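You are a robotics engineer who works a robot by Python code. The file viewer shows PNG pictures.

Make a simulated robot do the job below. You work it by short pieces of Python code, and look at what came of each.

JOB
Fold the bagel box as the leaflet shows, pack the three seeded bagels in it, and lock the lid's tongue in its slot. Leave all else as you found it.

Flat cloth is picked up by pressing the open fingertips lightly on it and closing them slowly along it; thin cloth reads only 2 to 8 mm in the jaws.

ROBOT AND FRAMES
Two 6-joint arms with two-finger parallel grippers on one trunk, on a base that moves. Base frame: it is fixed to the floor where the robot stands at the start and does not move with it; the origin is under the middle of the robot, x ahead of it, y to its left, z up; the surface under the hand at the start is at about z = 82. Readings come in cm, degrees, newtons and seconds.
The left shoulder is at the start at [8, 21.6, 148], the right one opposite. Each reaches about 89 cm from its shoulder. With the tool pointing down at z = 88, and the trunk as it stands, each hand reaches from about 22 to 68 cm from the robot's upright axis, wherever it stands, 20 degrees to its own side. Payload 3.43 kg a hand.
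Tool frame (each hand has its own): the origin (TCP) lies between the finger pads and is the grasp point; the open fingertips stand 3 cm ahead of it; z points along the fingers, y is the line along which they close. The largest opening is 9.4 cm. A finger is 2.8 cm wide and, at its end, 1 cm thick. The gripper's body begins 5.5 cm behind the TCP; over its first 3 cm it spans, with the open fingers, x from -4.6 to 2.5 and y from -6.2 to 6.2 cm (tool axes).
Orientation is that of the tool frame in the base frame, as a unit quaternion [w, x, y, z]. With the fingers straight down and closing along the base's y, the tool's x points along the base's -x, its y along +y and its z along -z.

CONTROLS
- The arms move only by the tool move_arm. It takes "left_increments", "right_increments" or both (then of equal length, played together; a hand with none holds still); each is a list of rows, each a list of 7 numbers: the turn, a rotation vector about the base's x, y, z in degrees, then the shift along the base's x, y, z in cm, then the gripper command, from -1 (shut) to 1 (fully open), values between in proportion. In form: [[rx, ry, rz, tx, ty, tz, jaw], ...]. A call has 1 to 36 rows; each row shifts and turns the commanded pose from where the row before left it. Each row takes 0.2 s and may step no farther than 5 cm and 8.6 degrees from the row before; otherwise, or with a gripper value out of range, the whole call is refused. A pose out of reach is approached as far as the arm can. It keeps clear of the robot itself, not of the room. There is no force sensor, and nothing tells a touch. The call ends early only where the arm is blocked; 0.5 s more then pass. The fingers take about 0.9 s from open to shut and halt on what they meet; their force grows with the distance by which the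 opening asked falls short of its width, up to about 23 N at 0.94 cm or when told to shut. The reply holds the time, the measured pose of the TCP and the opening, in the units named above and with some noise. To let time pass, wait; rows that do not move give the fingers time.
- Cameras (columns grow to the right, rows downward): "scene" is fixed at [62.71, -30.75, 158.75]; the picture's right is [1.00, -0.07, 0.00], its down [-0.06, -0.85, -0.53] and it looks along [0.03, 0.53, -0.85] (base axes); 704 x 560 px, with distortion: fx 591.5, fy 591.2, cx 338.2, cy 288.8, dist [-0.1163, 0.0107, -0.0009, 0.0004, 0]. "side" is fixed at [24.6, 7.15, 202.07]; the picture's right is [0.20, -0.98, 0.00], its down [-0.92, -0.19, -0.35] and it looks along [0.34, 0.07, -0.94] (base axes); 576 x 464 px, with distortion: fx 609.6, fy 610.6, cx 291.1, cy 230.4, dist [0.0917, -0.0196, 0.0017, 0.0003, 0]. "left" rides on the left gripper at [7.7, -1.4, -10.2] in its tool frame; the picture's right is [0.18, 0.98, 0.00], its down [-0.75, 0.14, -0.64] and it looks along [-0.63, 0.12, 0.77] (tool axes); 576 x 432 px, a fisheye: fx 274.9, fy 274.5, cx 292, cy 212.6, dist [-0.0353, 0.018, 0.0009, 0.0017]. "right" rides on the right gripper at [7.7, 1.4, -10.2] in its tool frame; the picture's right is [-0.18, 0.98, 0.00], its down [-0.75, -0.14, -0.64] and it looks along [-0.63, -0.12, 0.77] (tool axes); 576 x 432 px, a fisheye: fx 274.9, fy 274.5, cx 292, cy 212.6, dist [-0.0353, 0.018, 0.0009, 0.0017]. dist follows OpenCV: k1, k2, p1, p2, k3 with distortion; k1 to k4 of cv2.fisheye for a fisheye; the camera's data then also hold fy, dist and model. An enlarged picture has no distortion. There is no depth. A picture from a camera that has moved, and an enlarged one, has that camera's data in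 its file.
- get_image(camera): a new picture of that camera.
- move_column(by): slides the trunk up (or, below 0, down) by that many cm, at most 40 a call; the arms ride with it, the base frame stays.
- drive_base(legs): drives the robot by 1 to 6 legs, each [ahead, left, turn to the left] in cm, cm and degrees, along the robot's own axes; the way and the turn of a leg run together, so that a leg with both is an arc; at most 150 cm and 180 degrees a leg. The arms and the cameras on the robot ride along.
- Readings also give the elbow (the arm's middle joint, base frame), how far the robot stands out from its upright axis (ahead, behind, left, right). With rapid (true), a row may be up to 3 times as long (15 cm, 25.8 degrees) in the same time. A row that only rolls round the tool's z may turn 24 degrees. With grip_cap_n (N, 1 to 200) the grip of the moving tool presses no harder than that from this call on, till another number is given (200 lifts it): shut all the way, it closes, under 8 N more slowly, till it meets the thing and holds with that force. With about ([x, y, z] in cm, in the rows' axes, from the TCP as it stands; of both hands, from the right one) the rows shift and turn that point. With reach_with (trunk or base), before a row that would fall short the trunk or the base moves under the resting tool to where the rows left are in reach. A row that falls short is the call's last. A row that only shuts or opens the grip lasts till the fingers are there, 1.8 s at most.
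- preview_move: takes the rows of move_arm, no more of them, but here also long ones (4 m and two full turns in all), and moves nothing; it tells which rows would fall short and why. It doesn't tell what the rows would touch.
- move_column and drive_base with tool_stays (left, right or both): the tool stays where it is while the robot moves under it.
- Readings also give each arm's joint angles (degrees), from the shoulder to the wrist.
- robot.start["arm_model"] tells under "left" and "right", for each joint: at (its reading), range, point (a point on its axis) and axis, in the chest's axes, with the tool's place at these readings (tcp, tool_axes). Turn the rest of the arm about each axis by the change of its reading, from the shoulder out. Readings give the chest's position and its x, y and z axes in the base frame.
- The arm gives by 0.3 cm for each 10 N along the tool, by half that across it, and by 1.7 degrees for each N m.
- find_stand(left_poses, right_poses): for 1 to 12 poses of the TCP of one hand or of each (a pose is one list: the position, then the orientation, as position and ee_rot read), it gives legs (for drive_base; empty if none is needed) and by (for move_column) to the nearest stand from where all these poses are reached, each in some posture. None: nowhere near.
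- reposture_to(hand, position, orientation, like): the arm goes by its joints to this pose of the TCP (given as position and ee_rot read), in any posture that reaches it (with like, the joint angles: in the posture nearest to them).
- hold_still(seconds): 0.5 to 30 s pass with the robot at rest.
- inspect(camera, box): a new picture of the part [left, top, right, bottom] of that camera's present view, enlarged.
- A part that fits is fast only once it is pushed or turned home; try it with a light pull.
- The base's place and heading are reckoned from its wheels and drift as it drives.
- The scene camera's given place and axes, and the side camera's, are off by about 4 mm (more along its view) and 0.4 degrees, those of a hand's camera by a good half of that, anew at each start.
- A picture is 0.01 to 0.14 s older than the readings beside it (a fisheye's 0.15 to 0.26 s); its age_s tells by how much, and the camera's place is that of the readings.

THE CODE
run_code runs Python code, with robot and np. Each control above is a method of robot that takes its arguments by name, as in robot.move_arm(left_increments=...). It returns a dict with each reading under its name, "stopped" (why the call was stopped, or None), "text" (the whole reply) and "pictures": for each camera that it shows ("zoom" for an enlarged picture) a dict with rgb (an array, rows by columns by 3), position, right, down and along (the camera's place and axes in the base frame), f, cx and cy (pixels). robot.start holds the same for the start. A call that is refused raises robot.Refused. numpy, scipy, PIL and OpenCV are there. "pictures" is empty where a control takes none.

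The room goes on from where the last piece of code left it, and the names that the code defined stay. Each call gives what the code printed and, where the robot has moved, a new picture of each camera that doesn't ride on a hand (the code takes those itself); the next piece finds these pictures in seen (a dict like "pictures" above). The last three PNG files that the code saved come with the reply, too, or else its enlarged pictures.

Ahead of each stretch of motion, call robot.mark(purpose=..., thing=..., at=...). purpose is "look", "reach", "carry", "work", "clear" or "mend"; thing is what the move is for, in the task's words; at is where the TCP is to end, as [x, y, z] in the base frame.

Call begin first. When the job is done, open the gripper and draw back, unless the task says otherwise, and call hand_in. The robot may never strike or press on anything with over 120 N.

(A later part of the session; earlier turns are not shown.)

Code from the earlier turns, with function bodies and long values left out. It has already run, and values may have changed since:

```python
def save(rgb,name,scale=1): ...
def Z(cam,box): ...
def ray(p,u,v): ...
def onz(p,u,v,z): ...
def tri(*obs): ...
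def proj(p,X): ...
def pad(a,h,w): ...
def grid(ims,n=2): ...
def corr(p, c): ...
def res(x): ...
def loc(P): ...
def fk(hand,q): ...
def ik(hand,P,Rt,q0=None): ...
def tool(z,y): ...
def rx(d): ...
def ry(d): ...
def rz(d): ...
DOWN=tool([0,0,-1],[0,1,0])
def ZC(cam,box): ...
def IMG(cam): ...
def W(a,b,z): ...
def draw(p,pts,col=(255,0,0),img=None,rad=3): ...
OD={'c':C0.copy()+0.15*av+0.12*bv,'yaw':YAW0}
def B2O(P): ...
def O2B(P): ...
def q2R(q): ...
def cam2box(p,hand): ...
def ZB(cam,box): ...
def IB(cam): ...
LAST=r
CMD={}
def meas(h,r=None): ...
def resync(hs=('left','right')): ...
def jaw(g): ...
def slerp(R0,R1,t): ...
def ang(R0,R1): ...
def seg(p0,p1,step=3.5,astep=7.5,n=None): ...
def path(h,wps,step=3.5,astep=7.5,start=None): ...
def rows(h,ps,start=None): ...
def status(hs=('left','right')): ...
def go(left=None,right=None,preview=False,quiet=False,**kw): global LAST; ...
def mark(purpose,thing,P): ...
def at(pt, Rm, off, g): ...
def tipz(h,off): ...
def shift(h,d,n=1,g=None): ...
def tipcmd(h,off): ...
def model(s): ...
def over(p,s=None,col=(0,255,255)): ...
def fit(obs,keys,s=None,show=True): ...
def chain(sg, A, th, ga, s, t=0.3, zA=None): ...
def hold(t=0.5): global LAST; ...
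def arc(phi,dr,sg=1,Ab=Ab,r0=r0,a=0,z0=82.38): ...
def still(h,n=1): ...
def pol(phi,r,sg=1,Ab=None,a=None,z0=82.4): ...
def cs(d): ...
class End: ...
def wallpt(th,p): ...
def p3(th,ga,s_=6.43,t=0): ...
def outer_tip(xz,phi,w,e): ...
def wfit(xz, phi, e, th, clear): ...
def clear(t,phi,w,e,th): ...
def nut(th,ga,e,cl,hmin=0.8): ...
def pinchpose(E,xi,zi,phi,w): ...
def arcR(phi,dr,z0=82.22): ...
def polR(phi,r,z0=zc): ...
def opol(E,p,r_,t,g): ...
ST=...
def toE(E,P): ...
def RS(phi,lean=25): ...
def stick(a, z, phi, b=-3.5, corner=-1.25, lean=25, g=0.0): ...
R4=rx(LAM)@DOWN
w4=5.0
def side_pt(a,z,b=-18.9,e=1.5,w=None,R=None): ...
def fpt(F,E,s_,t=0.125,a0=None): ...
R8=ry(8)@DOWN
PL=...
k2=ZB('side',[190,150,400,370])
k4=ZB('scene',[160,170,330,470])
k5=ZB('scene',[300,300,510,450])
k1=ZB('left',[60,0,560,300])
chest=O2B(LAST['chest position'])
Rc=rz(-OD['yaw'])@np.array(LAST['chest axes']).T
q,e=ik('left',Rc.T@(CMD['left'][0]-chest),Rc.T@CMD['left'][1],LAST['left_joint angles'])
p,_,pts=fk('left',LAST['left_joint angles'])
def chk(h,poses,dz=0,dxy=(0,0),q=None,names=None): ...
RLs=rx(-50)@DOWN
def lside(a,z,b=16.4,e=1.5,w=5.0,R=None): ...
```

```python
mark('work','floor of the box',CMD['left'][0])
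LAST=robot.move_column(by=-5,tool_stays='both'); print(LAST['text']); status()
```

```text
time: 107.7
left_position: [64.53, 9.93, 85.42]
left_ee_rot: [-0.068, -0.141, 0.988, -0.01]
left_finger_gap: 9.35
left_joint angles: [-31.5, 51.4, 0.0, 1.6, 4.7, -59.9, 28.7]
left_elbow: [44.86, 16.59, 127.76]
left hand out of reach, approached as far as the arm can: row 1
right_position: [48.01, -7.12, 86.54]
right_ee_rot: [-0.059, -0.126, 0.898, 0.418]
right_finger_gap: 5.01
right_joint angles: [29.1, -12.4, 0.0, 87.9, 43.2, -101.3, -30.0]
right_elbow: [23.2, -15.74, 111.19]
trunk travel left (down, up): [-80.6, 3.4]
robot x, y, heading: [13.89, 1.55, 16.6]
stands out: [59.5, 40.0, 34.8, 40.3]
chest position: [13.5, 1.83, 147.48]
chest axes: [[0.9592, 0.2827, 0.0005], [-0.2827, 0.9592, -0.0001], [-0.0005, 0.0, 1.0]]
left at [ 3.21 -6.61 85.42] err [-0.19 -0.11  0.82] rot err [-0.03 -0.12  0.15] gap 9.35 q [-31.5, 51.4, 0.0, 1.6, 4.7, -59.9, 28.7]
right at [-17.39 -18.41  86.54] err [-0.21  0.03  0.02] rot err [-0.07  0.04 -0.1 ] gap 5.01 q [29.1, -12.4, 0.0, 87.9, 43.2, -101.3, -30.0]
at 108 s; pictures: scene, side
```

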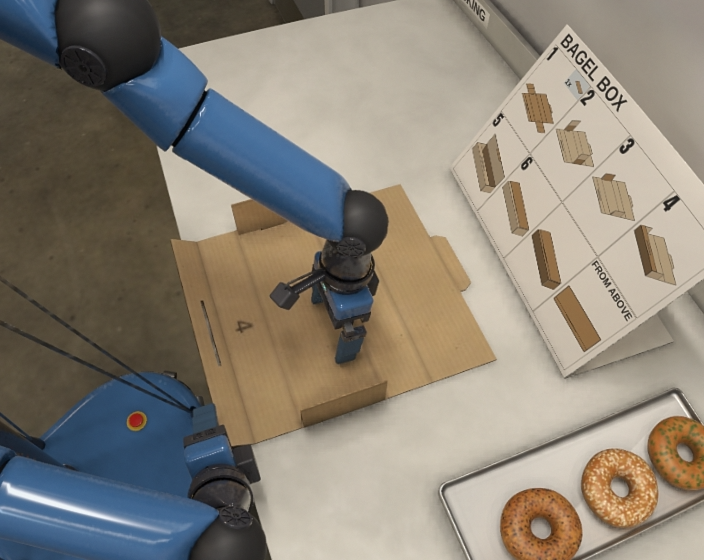

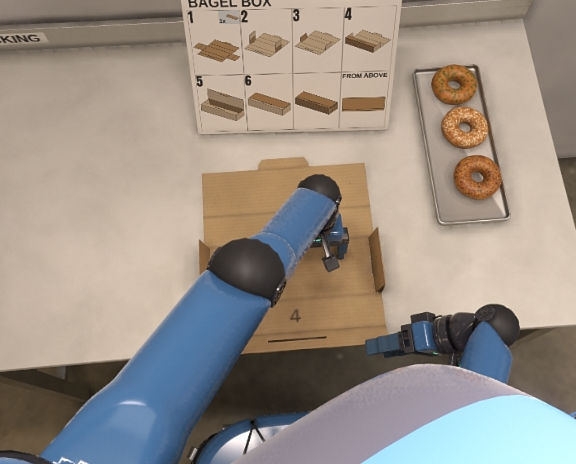

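```python
c=CMD['left']
for d in ([0,0,0.9],[-0.5,0.3,1.5],[-2,1,2.0]):
    print(d); go(left=seg(c,[c[0]+np.array(d),c[1],9.4],n=2),preview=True)
go(left=seg(c,[c[0]+np.array([-1.5,0.5,0.2]),ry(3)@DOWN,9.4],n=2),preview=True)
```

```text
[0, 0, 0.9]
2 rows left hand would fall short: row 2 (row 2: joint 3 at its end (1 is at the shoulder); short by 0.6 cm and 0.0 degrees; another posture of the arm reaches the last pose; with reach_with the robot looks for a place from which the rows are in reach)
[-0.5, 0.3, 1.5]
2 rows left hand would fall short: row 1, 2 (row 1: joint 3 at its end (1 is at the shoulder); short by 0.7 cm and 0.0 degrees; another posture of the arm reaches the last pose; with reach_with the robot looks for a place from which the rows are in reach)
[-2, 1, 2.0]
2 rows left hand would fall short: row 1, 2 (row 1: joint 3 at its end (1 is at the shoulder); short by 1.5 cm and 0.0 degrees; another posture of the arm reaches the last pose; with reach_with the robot looks for a place from which the rows are in reach)
2 rows left hand would fall short: row 1, 2 (row 1: joint 3 at its end (1 is at the shoulder); short by 0.8 cm and 2.0 degrees; another posture of the arm reaches the last pose; with reach_with the robot looks for a place from which the rows are in reach)
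at 108 s; pictures: scene, side
```

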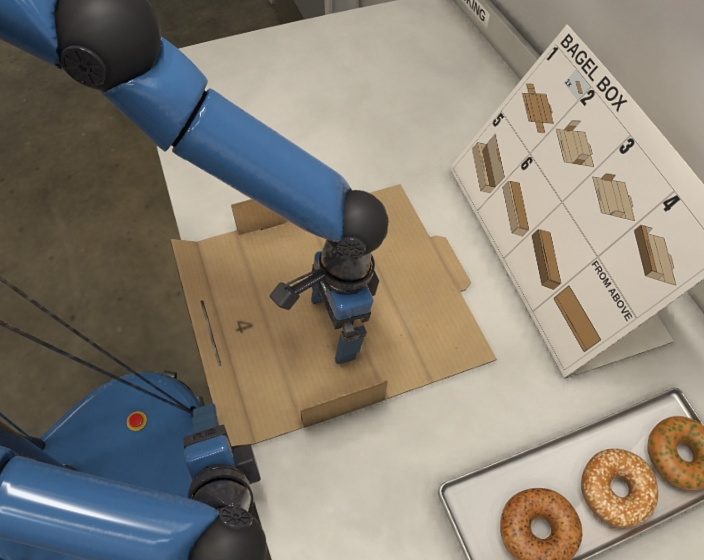

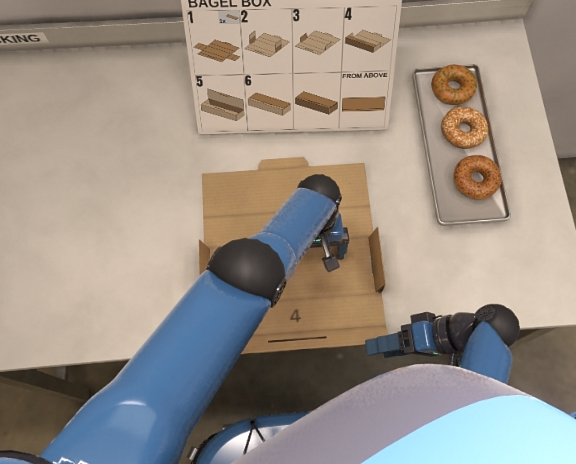

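```python
A0=-6.08+0.3+0.06-0.12
def front_pose(F,E,s_):
    psi=F+E; u=np.clip((psi-72)/33,0,1)
    a,z=fpt(F,E,s_,a0=A0)
    off=(1-u)*np.array([-1.25,-w4/2,1.5])+u*np.array([-1.25,-w4/2-0.55,2.85])
    b=(1-u)*-18.85+u*-17.0
    return at([a,b,z+0.08],R4,off,w4)
P2=[front_pose(*x) for x in [(0,33,3.7),(6,40,3.8),(13,45,3.8),(22,47,3.8),(33,47,3.7),(45,47,3.6),(57,47,3.6),(69,47,3.7),(80,47,3.8),(89,49,3.8)]]
for p in P2: print(p[0])
print(CMD['right'][0])
go(still('left'),P2,preview=True)
```

```text
[-16.86 -18.39  87.07]
[-16.38 -18.39  88.5 ]
[-15.64 -18.39  89.8 ]
[-14.69 -18.39  91.13]
[-13.39 -18.11  92.69]
[-11.76 -17.68  94.21]
[ -9.93 -17.26  95.47]
[ -7.95 -17.22  95.99]
[ -6.05 -17.22  96.06]
[ -4.46 -17.22  95.68]
[-17.18 -18.44  86.52]
10 rows every row is in reach
at 108 s; pictures: scene, side
```

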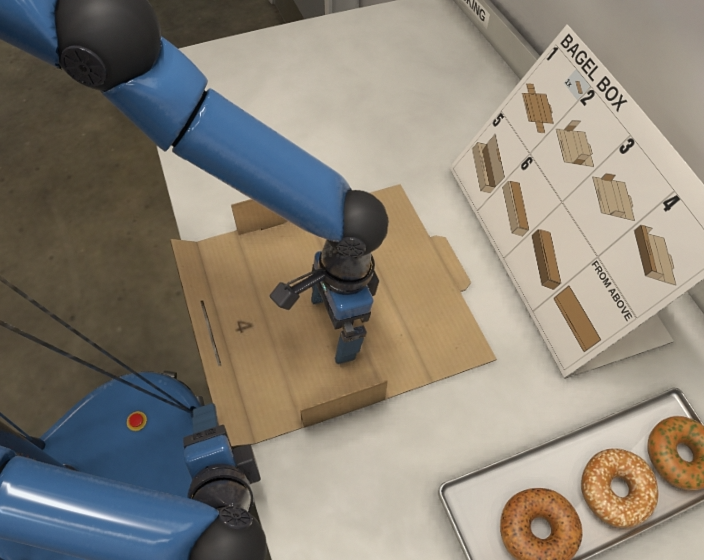

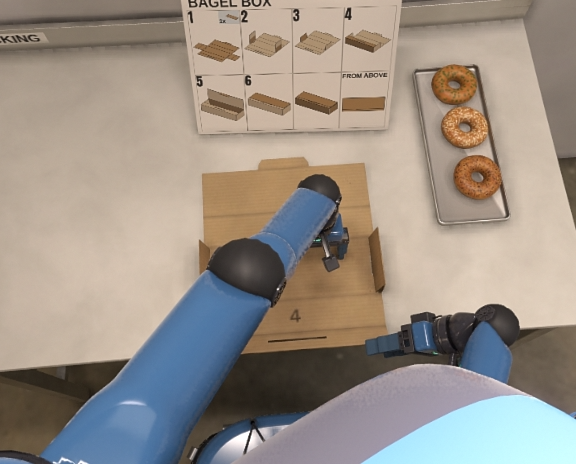

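```python
mark('work','front wall of the box',P2[5][0])
go(still('left'),P2[:6])
k2=ZB('side',[280,240,430,370]); k4=ZB('scene',[160,190,330,470]); k1=ZB('right',[130,60,450,330]); ST.update(F=45,E=47)
save(grid([over(k2),over(k4),over(k1)],3),'a.png',0.8)
```

```text
left at [ 3.34 -6.49 85.7 ] err [-0.06  0.01  1.1 ] rot err [ 0.03 -0.59  0.38] gap 9.35 q [-31.4, 51.8, 0.0, 1.4, 4.5, -59.7, 28.9]
right at [-12.29 -17.88  94.37] err [-0.53 -0.19  0.16] rot err [-0.27  0.48 -0.17] gap 5.06 q [23.1, -8.5, 0.0, 98.8, 47.4, -107.7, -14.5]
at 109 s; pictures: scene, side, a.png
```

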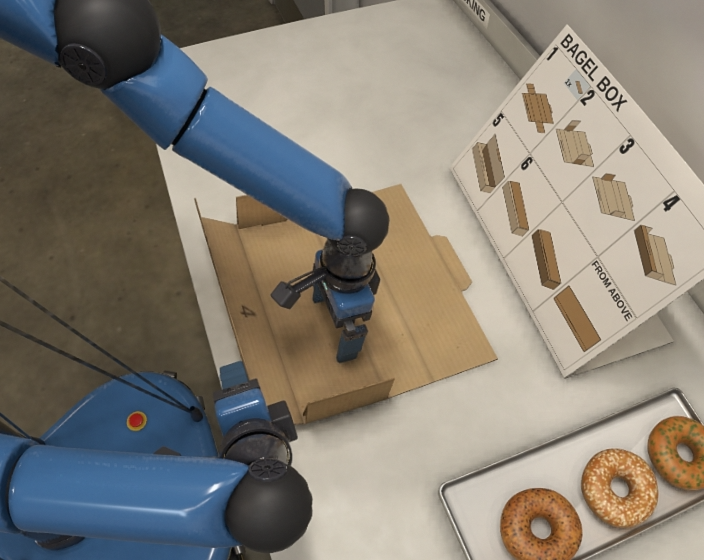

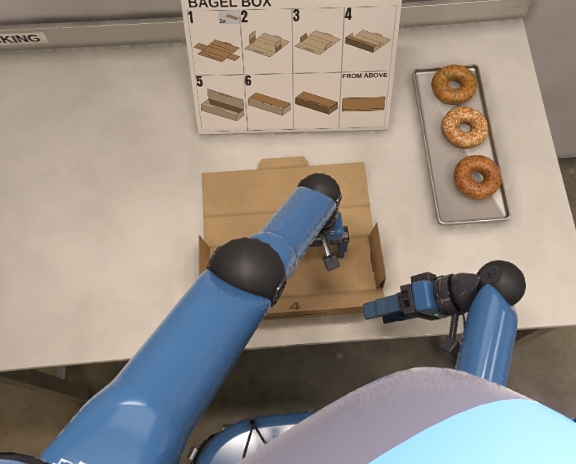

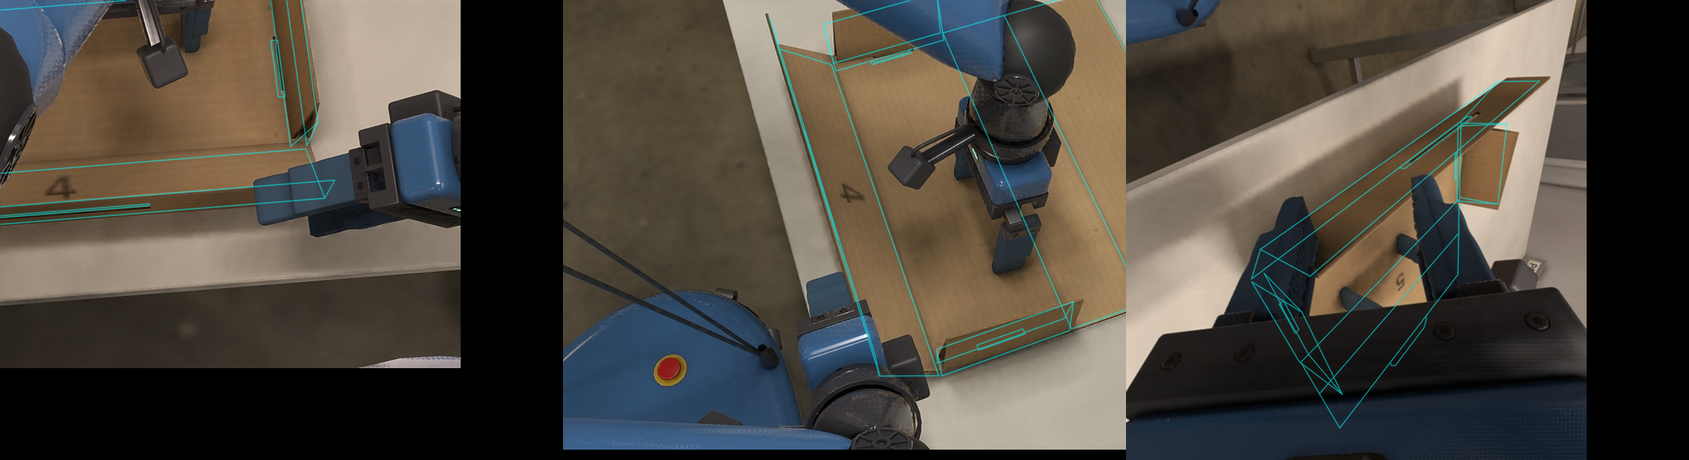

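```python
P3=P2[6:]+[front_pose(90,60,3.8),front_pose(90,72,3.8)]
mark('work','front wall of the box',P3[-1][0])
go(still('left'),P3)
k2=ZB('side',[280,240,430,370]); k4=ZB('scene',[160,190,330,470]); k1=ZB('right',[130,60,450,330]); k3=ZB('side',[180,220,300,340]); ST.update(F=90,E=72)
save(grid([over(k2),over(k4),over(k1),over(k3)],2),'a.png')
```

```text
left at [ 3.31 -6.6  85.42] err [-0.09 -0.1   0.82] rot err [ 0.02 -0.59  0.26] gap 9.37 q [-31.5, 51.1, 0.0, 2.4, 4.6, -60.0, 28.8]
right at [ -3.59 -17.22  94.69] err [-0.07 -0.    0.35] rot err [ 0.16 -0.15 -0.05] gap 4.91 q [17.6, 3.7, 0.0, 86.3, 48.8, -103.1, -11.4]
at 111 s; pictures: scene, side, a.png
```

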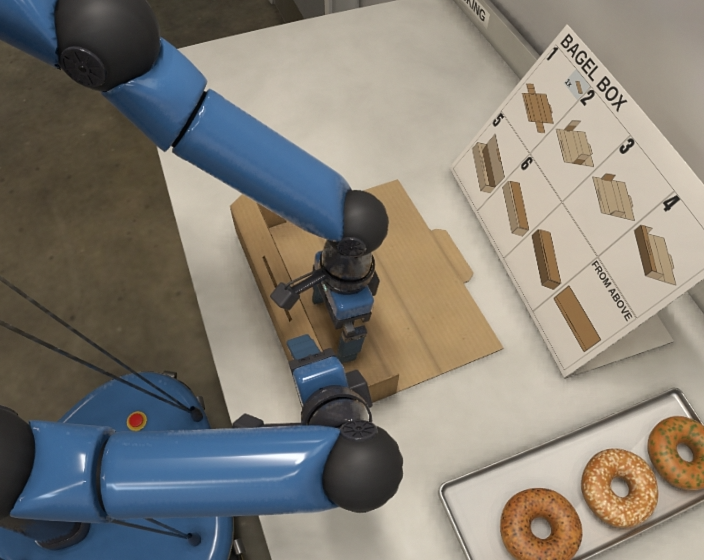

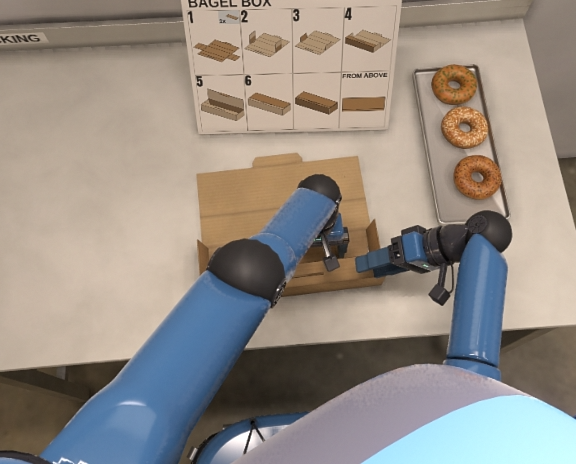

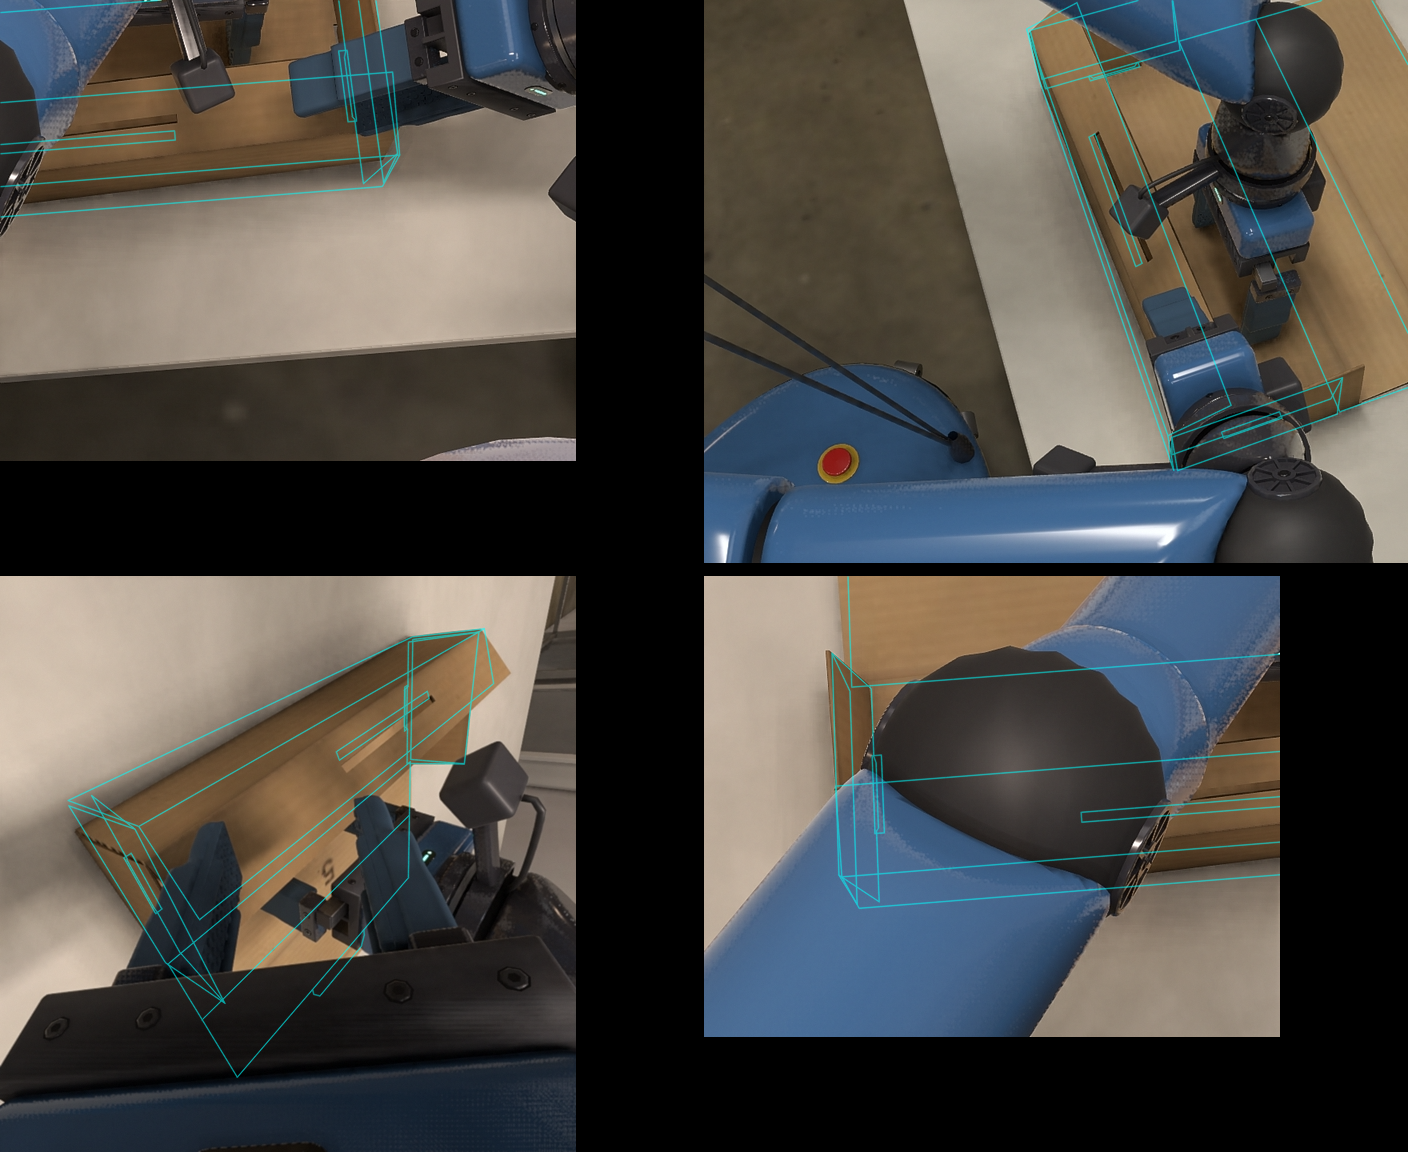

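```python
status()
ps=IB('scene'); pd=IB('side')
save(ps['rgb'],'a1.png',2); save(pd['rgb'],'a2.png',2)
```

```text
left at [ 3.31 -6.6  85.42] err [-0.09 -0.1   0.82] rot err [ 0.02 -0.59  0.26] gap 9.37 q [-31.5, 51.1, 0.0, 2.4, 4.6, -60.0, 28.8]
right at [ -3.59 -17.22  94.69] err [-0.07 -0.    0.35] rot err [ 0.16 -0.15 -0.05] gap 4.91 q [17.6, 3.7, 0.0, 86.3, 48.8, -103.1, -11.4]
at 111 s; pictures: a1.png, a2.png
```

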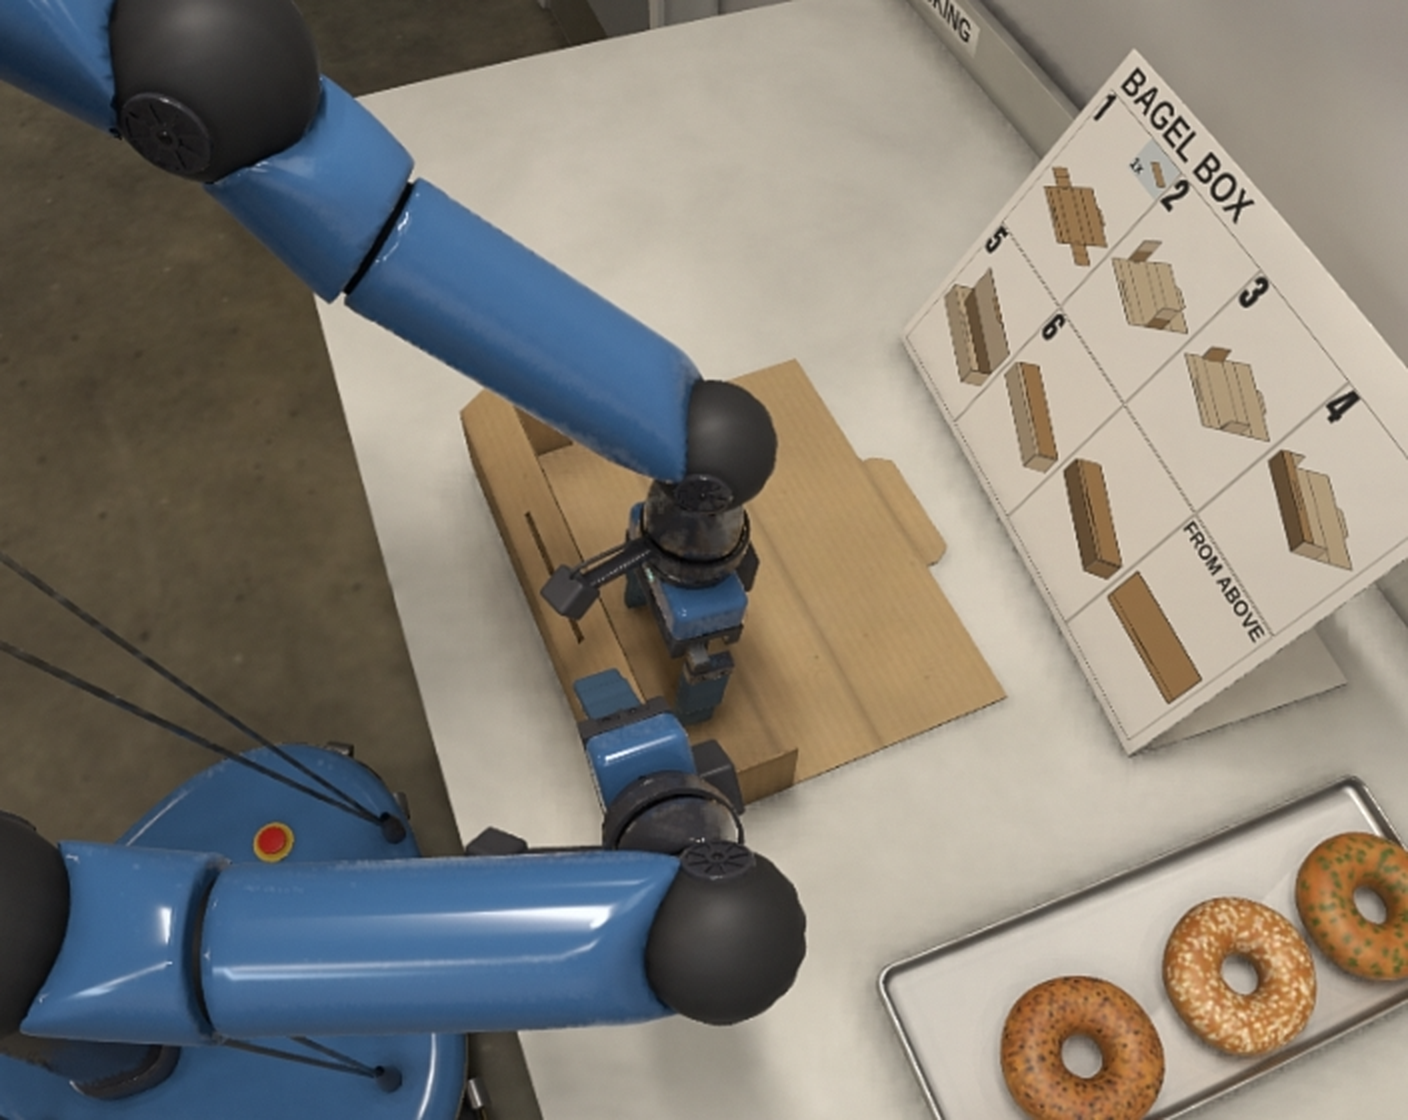

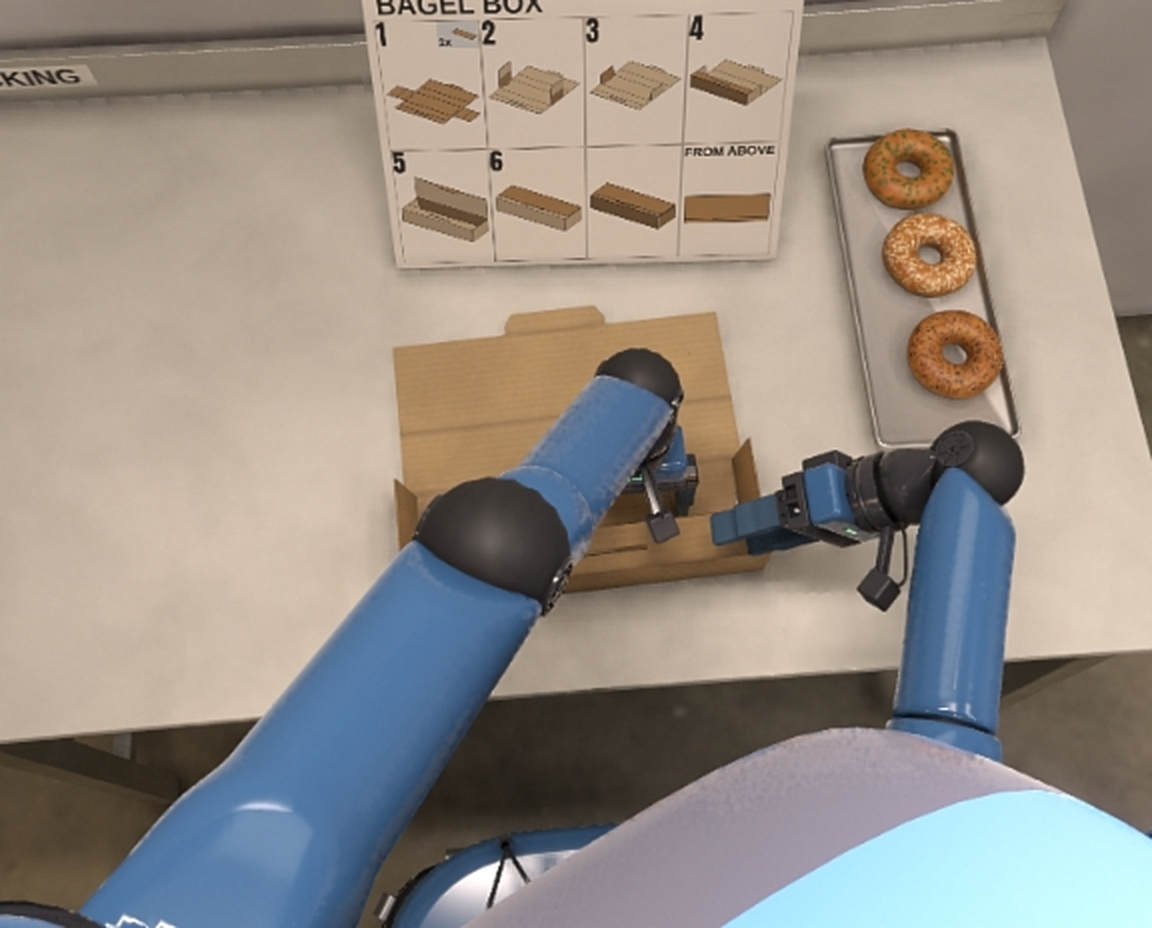

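```python
z1=ZB('scene',[215,160,525,420]); z2=ZB('side',[185,140,405,310]); zr=IB('right'); zl=IB('left')
print(z1['rgb'].shape,z2['rgb'].shape)
save(z1['rgb'],'a1.png'); save(z2['rgb'],'a2.png'); save(grid([zl['rgb'],zr['rgb']]),'a3.png',1.4)
```

```text
(563, 704, 3) (461, 576, 3)
at 111 s; pictures: a1.png, a2.png, a3.png
```

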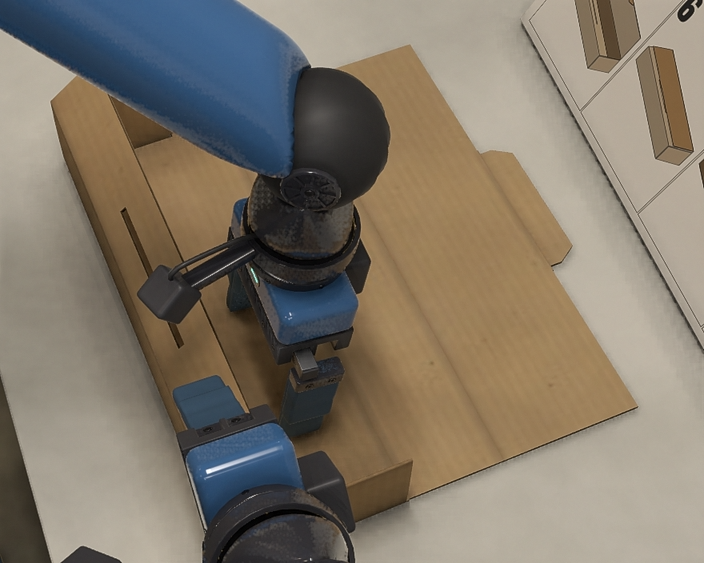

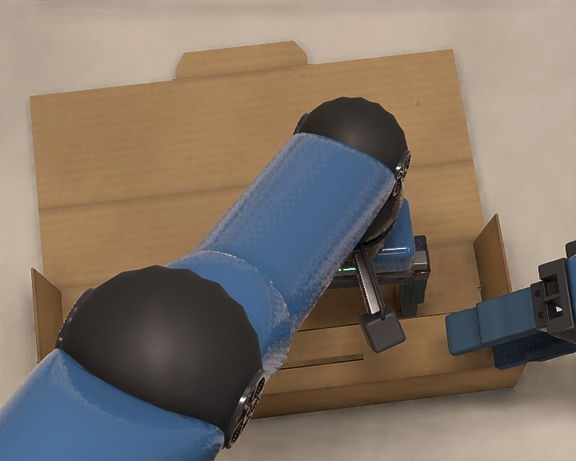

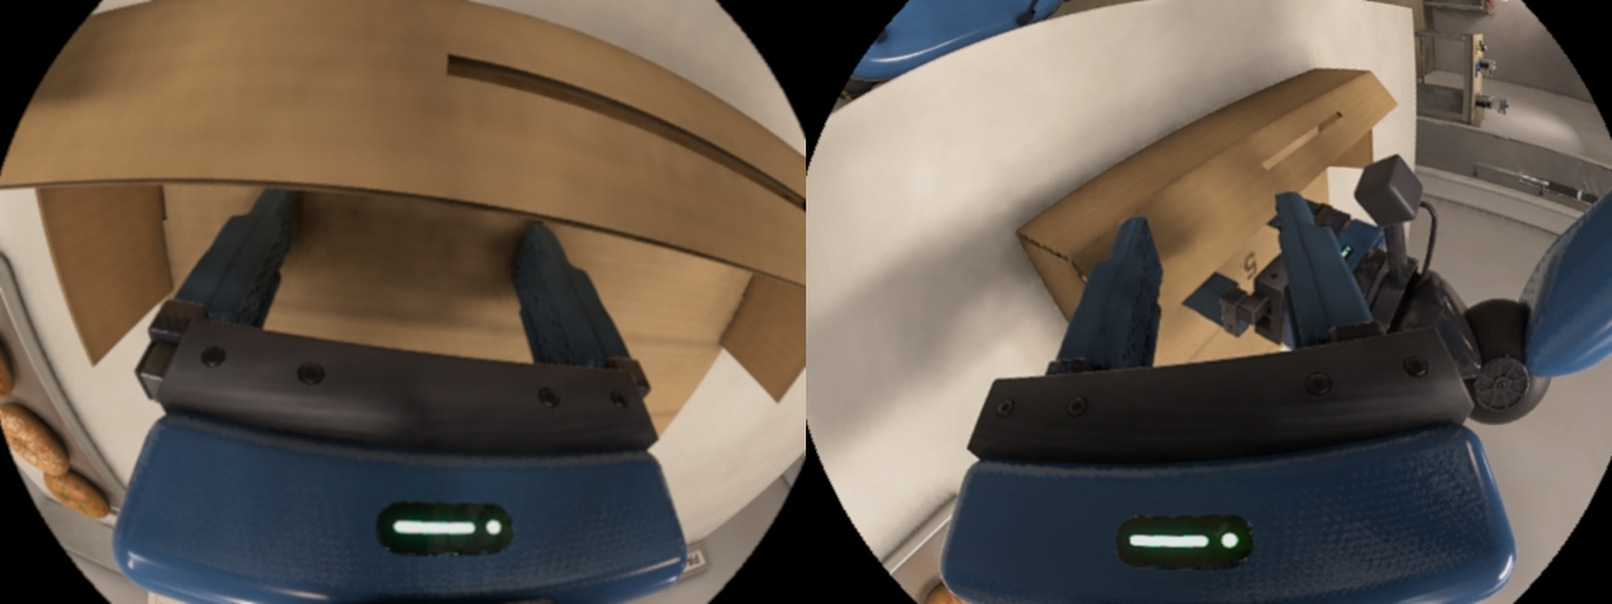

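```python
obs=[('K2l',z1,410,45),('K2r',z1,637.5,407),('K2l',z2,30,96),('K2r',z2,454,49),('RBb',z1,412,459),('RBb',z2,497,213),('LBb',z2,31,268),
('F1l',z1,51,102),('S0l',z1,121,211),('S1l',z1,125.5,208),('S0r',z1,180,348),('S1r',z1,184,345),('S1r',z2,363,354),('S0r',z2,363,359)]
s=fit(obs,['a','b','yaw','F','E'])
s2=fit(obs,['a','b','yaw','F','E','z','K','D','pitch','roll'])
ST.update(s)
save(over(z1),'a1.png'); save(over(z2),'a2.png'); save(grid([over(zl),over(zr)]),'a3.png',1.4)
```

```text
{'a': 1.22, 'b': -1.29, 'yaw': 2.6, 'F': 88.72, 'E': 60.27} res [0.1  0.07 0.04 0.07 0.11 0.11 0.1  0.23 0.03 0.08 0.09 0.06 0.09 0.05]
{'a': 1.4, 'b': -1.26, 'yaw': 2.58, 'F': 89.74, 'E': 55.02, 'z': 82.16, 'K': 7.77, 'D': -16.63, 'pitch': -1.65, 'roll': -0.26} res [0.02 0.08 0.07 0.07 0.02 0.07 0.07 0.04 0.05 0.05 0.09 0.04 0.07 0.04]
at 111 s; pictures: a1.png, a2.png, a3.png
```

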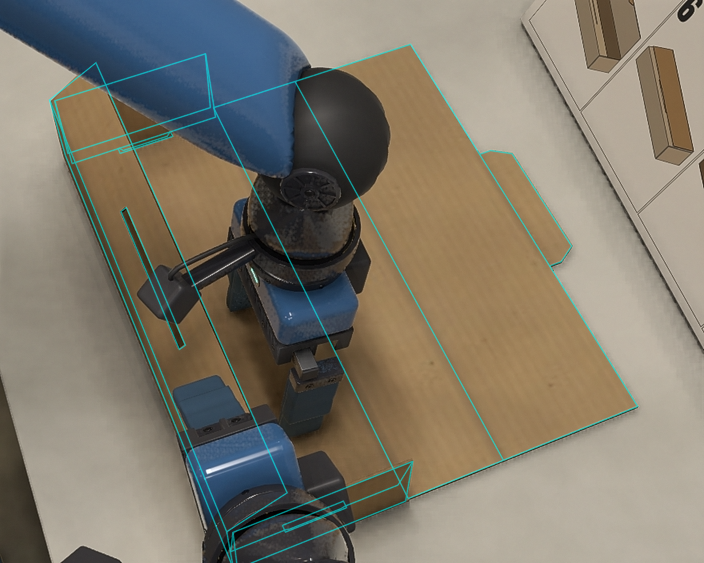

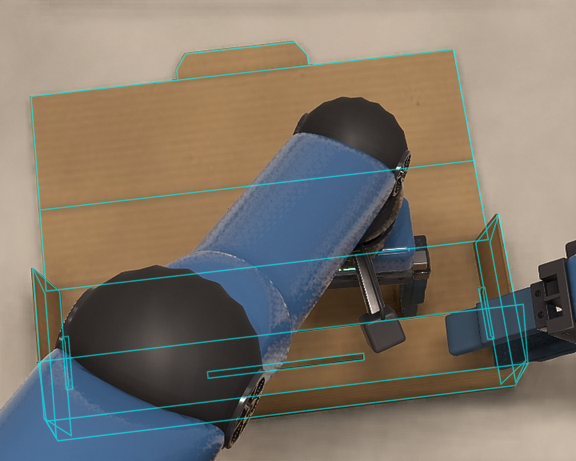

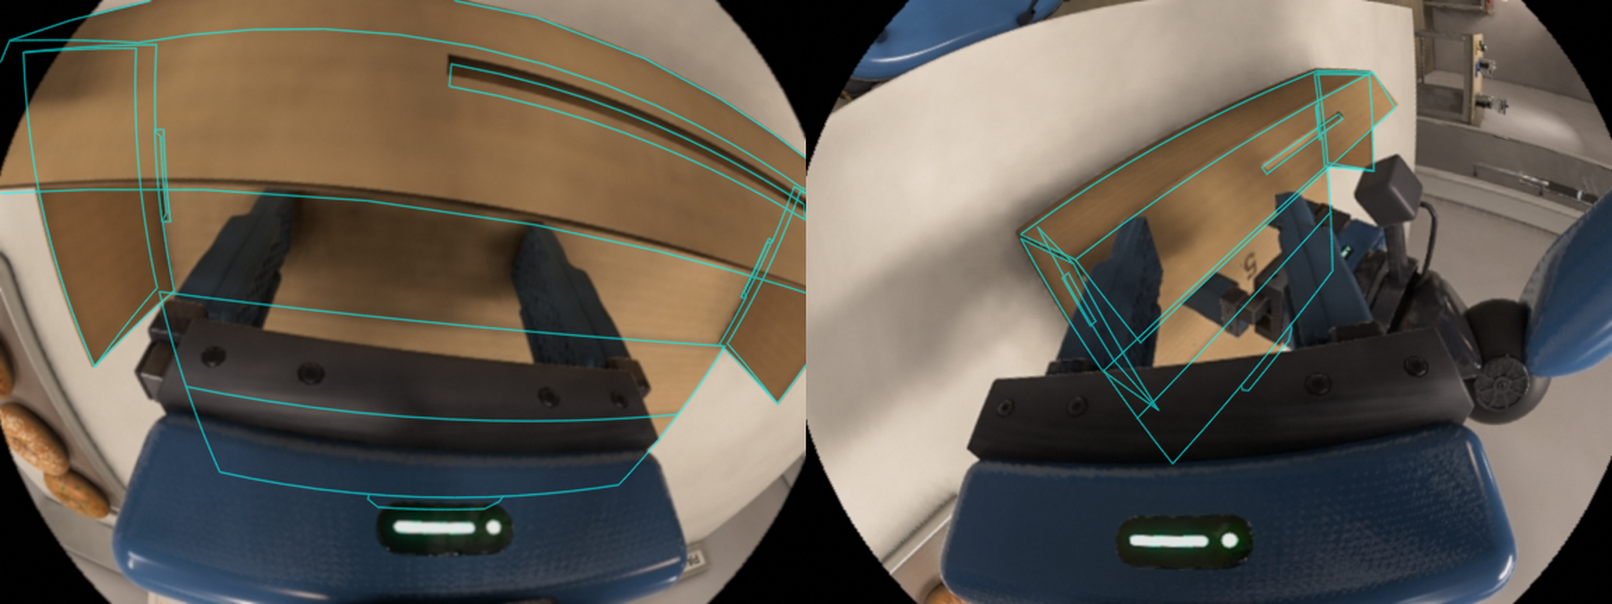

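```python
def W(p,s=None):
    s=s or ST; return rz(s['yaw'])@ry(s['pitch'])@rx(s['roll'])@np.array(p,float)+[s['a'],s['b'],s['z']]
def Wi(P,s=None):
    s=s or ST; return (rz(s['yaw'])@ry(s['pitch'])@rx(s['roll'])).T@(np.array(P,float)-[s['a'],s['b'],s['z']])
OFF4=np.array([-1.25,-3.05,2.85])
def lpt(F,E,s_,b,t=0.125):
    p=6.6*cs(F)+s_*cs(F+E)+t*cs(F+E-90); return W([-6.08-p[0],b,p[1]])
for nm,P in (('meas',tipz('right',OFF4)),('cmd',tipcmd('right',OFF4))):
    q=Wi(P); v=np.array([-6.08-q[0],q[2]])-6.6*cs(ST['F'])
    print(nm,q,'s',v@cs(ST['F']+ST['E']),'t',v@cs(ST['F']+ST['E']-90))
print(robot.start['text'][:1500])
print({k:v for k,v in LAST.items() if k not in('text','pictures')})
```

```text
meas [ -4.25 -15.53   8.26] s 2.5455199516242275 t 0.4037046858697435
cmd [ -4.19 -15.54   7.9 ] s 2.4151227780919005 t 0.07091117396433666
time: 0.0
left_position: [50.98, 37.75, 104.7]
left_ee_rot: [0.001, 0.0, 1.0, 0.001]
left_finger_gap: 9.4
left_joint angles: [20.7, 19.4, 0.0, 96.0, 0.0, -115.2, -20.7]
left_elbow: [22.68, 27.22, 115.14]
right_position: [56.95, -14.43, 98.5]
right_ee_rot: [0.0, -0.001, 1.0, 0.001]
right_finger_gap: 9.38
right_joint angles: [-8.2, 23.1, 0.0, 78.9, 0.0, -102.0, 8.2]
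right_elbow: [25.55, -18.96, 115.89]
trunk travel left (down, up): [-81.1, 2.9]
robot x, y, heading: [-0.2, 0.22, -0.2]
stands out: [61.6, 33.2, 44.0, 30.4]
chest position: [0.03, -0.06, 147.89]
chest axes: [[1.0, 0.0, -0.0003], [0.0, 1.0, -0.0001], [0.0003, 0.0001, 1.0]]
{'stopped': None, 'time': 111.0, 'left_position': [64.62, 9.97, 85.42], 'left_ee_rot': [-0.064, -0.142, 0.988, -0.009], 'left_finger_gap': 9.37, 'left_joint angles': [-31.5, 51.1, 0.0, 2.4, 4.6, -60.0, 28.8], 'left_elbow': [44.47, 16.73, 127.51], 'right_position': [60.94, -2.15, 94.69], 'right_ee_rot': [-0.058, -0.127, 0.897, 0.42], 'right_finger_gap': 4.91, 'right_joint angles': [17.6, 3.7, 0.0, 86.3, 48.8, -103.1, -11.4], 'right_elbow': [33.4, -16.83, 111.44], "left joints allow a turn about the tool's z of": [200.0, -140.0], "right joints allow a turn about the tool's z of": [180.0, -160.0], 'trunk travel left (down, up)': [-80.6, 3.4], 'robot x, y, heading': [13.9, 1.55, 16.6], 'stands out': [59.5, 40.0, 34.8, 38.8], 'chest position': [13.55, 1.8, 147.5], 'chest axes': [[0.9592, 0.2827, 0.0007], [-0.2827, 0.9592, -0.0003], [-0.0007, 0.0001, 1.0]]}
at 111 s; pictures: none, as the robot has not moved
```

```python
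def fp(F,E,s_,b,dz=0.0): return at(lpt(F,E,s_,b)+[0,0,dz],R4,OFF4,5.0)
wp=[fp(88,70,2.45,-15.5)+[0.5],fp(87,80,2.45,-15.5)+[0.5],fp(86,88,2.45,-15.5)+[0.5],fp(87,88,3.1,-14.0)+[0.8],fp(88,87,3.85,-12.4)+[0.8]]
P=path('right',wp)
print(len(P)); print([np.round(w[0],2) for w in wp])
chk('right',wp)
mark('work','bagel box: ledge',wp[-1][0])
go(left=still('left'),right=P)
hold(0.5)
z1=ZB('scene',[215,160,525,420]); z2=ZB('side',[185,140,405,310]); zr=IB('right'); zl=IB('left')
ST.update(F=88,E=87)
save(over(z1),'a1.png'); save(over(z2),'a2.png'); save(grid([over(zl),over(zr)]),'a3.png',1.4)
```

```text
9
[array([ -3.41, -17.18,  94.07]), array([ -3.39, -17.18,  93.7 ]), array([ -3.44, -17.18,  93.4 ]), array([ -2.74, -15.65,  93.42]), array([ -1.95, -14.01,  93.49])]
   right  [ -3.4 -17.2  94.1] [  17.    5.    0.   84.   49. -102.  -12.] 0.0
   right  [ -3.4 -17.2  93.7] [  17.    5.    0.   83.   48. -101.  -13.] 0.0
   right  [ -3.4 -17.2  93.4] [  17.    5.    0.   83.   48. -101.  -13.] 0.0
   right  [ -2.7 -15.6  93.4] [ 14.   5.   0.  82.  49. -99. -11.] 0.0
   right  [ -2.  -14.   93.5] [ 12.   6.   0.  82.  49. -97. -10.] 0.0
left at [ 3.22 -6.42 85.36] err [-0.18  0.08  0.76] rot err [ 0.04 -0.48  0.26] gap 9.38 q [-31.4, 51.1, 0.0, 2.4, 4.5, -60.1, 28.9]
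right at [ -2.29 -14.27  93.79] err [-0.34 -0.26  0.3 ] rot err [-0.43  0.09 -0.1 ] gap 4.98 q [12.3, 4.9, 0.0, 83.4, 48.7, -97.9, -8.9]
at 114 s; pictures: scene, side, a1.png, a2.png, a3.png
```

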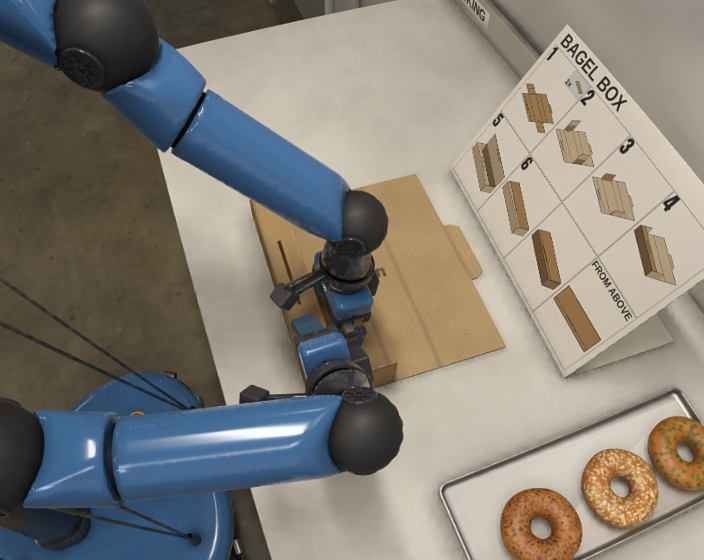

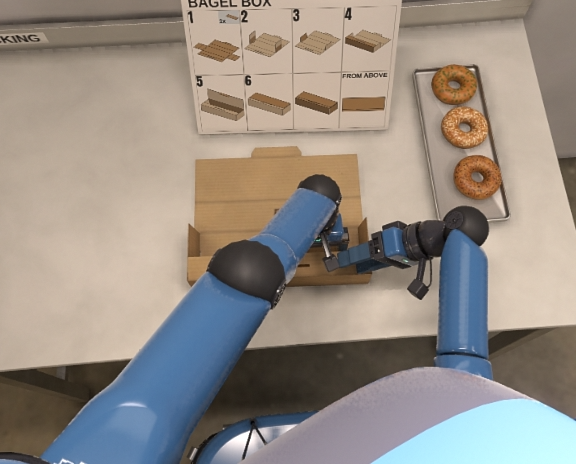

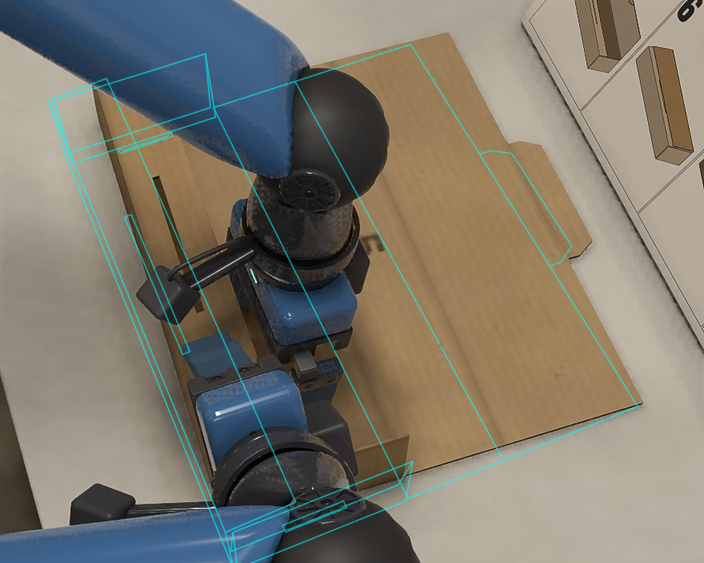

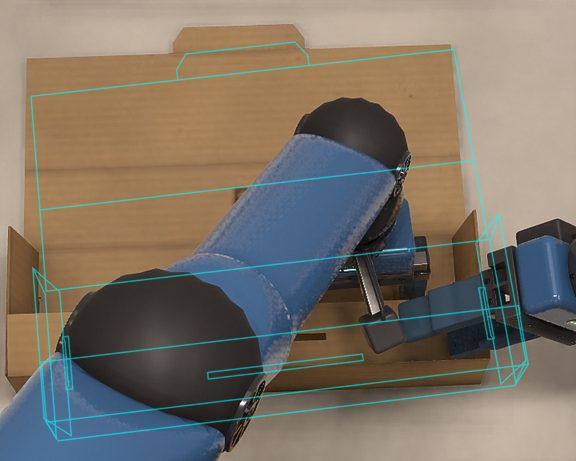

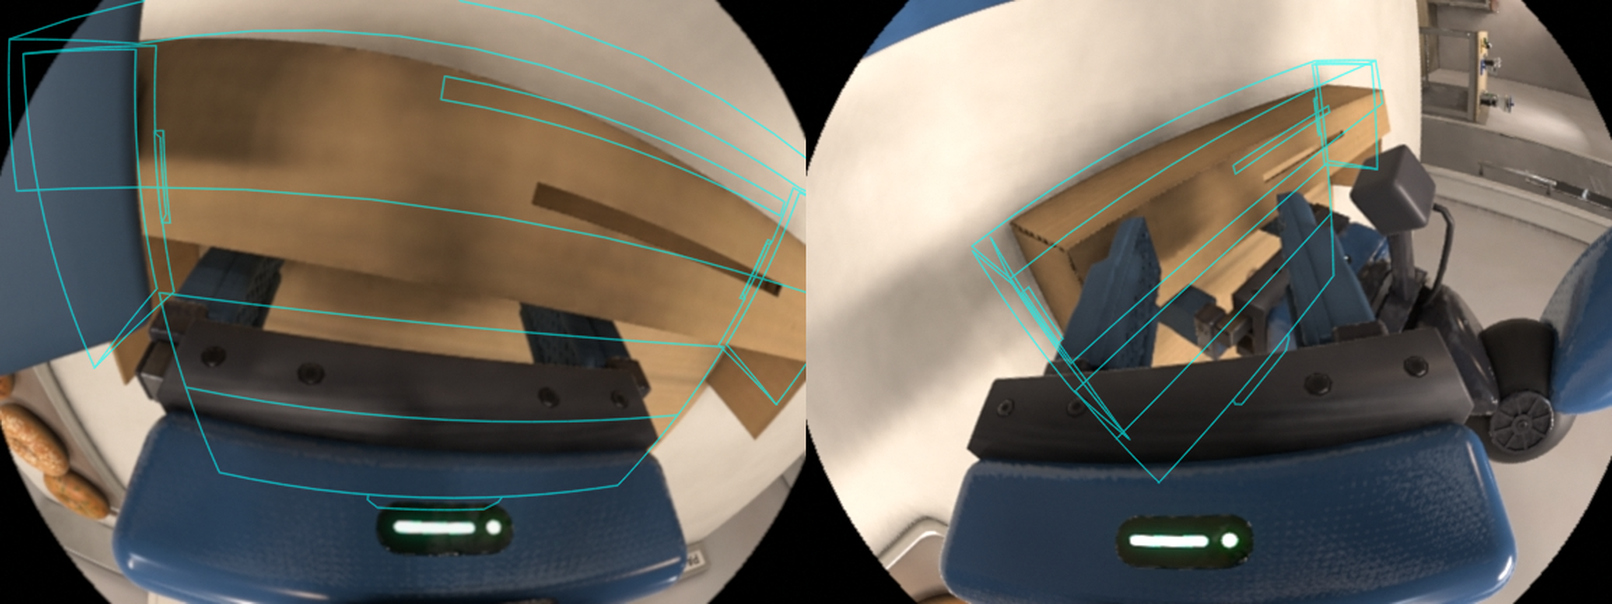

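```python
obs=[('K2l',z1,447,32.5),('K2r',z1,642,404),('K2l',z2,27,59),('K2r',z2,451,44.5),('RBb',z1,409,435),('RBb',z2,476,209),('LBb',z2,8,226),
('S0l',z1,153,178),('S1l',z1,158.5,176),('S0r',z1,198,313),('S1r',z1,203,311),('S1r',z2,326,333),('S0r',z2,326,339),
('S0r',zl,540/1.4,183/1.4),('S1r',zl,532/1.4,204/1.4),('S0l',zl,781/1.4,285/1.4),('S1l',zl,778/1.4,296/1.4),('F0r',zr,(1011-806.4)/1.4,222/1.4)]
s=fit(obs,['a','b','yaw','F','E'])
s2=fit(obs,['a','b','yaw','F','E','z','pitch','roll'])
ST.update(s)
save(over(z1),'a1.png'); save(over(z2),'a2.png'); save(grid([over(zl),over(zr)]),'a3.png',1.4)
def where():
  for nm,P in (('meas',tipz('right',OFF4)),('cmd',tipcmd('right',OFF4))):
    q=Wi(P); v=np.array([-6.08-q[0],q[2]])-6.6*cs(ST['F'])
    print(nm,q,'s',v@cs(ST['F']+ST['E']),'t',v@cs(ST['F']+ST['E']-90))
where(); status()
print(Wi(tipz('left',[0,4.7,3])),Wi(tipz('left',[0,-4.7,3])))
```

```text
{'a': 3.12, 'b': 0.83, 'yaw': -2.25, 'F': 91.03, 'E': 83.5} res [0.09 0.12 0.06 0.03 0.09 0.11 0.16 0.08 0.05 0.1  0.05 0.04 0.08 0.03 0.02 0.03 0.1  0.3 ]
{'a': 3.15, 'b': 0.85, 'yaw': -2.24, 'F': 90.76, 'E': 81.6, 'z': 82.18, 'pitch': 0.05, 'roll': 0.02} res [0.07 0.1  0.06 0.06 0.08 0.1  0.16 0.08 0.06 0.1  0.05 0.03 0.07 0.03 0.02 0.02 0.1  0.3 ]
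meas [ -3.57 -15.06   7.35] s 2.453152520608203 t 0.5181159972725543
cmd [ -3.24 -14.76   7.06] s 2.753084752680947 t 0.1956189440782229
left at [ 3.21 -6.43 85.36] err [-0.19  0.07  0.76] rot err [ 0.05 -0.48  0.37] gap 9.37 q [-31.4, 51.0, 0.0, 2.5, 4.6, -60.1, 28.9]
right at [ -2.29 -14.27  93.79] err [-0.34 -0.26  0.3 ] rot err [-0.43  0.09 -0.1 ] gap 4.99 q [12.3, 4.9, 0.0, 83.3, 48.7, -97.9, -8.9]
[-0.22 -2.57  0.12] [  0.21 -11.96   0.11]
at 114 s; pictures: a1.png, a2.png, a3.png
```

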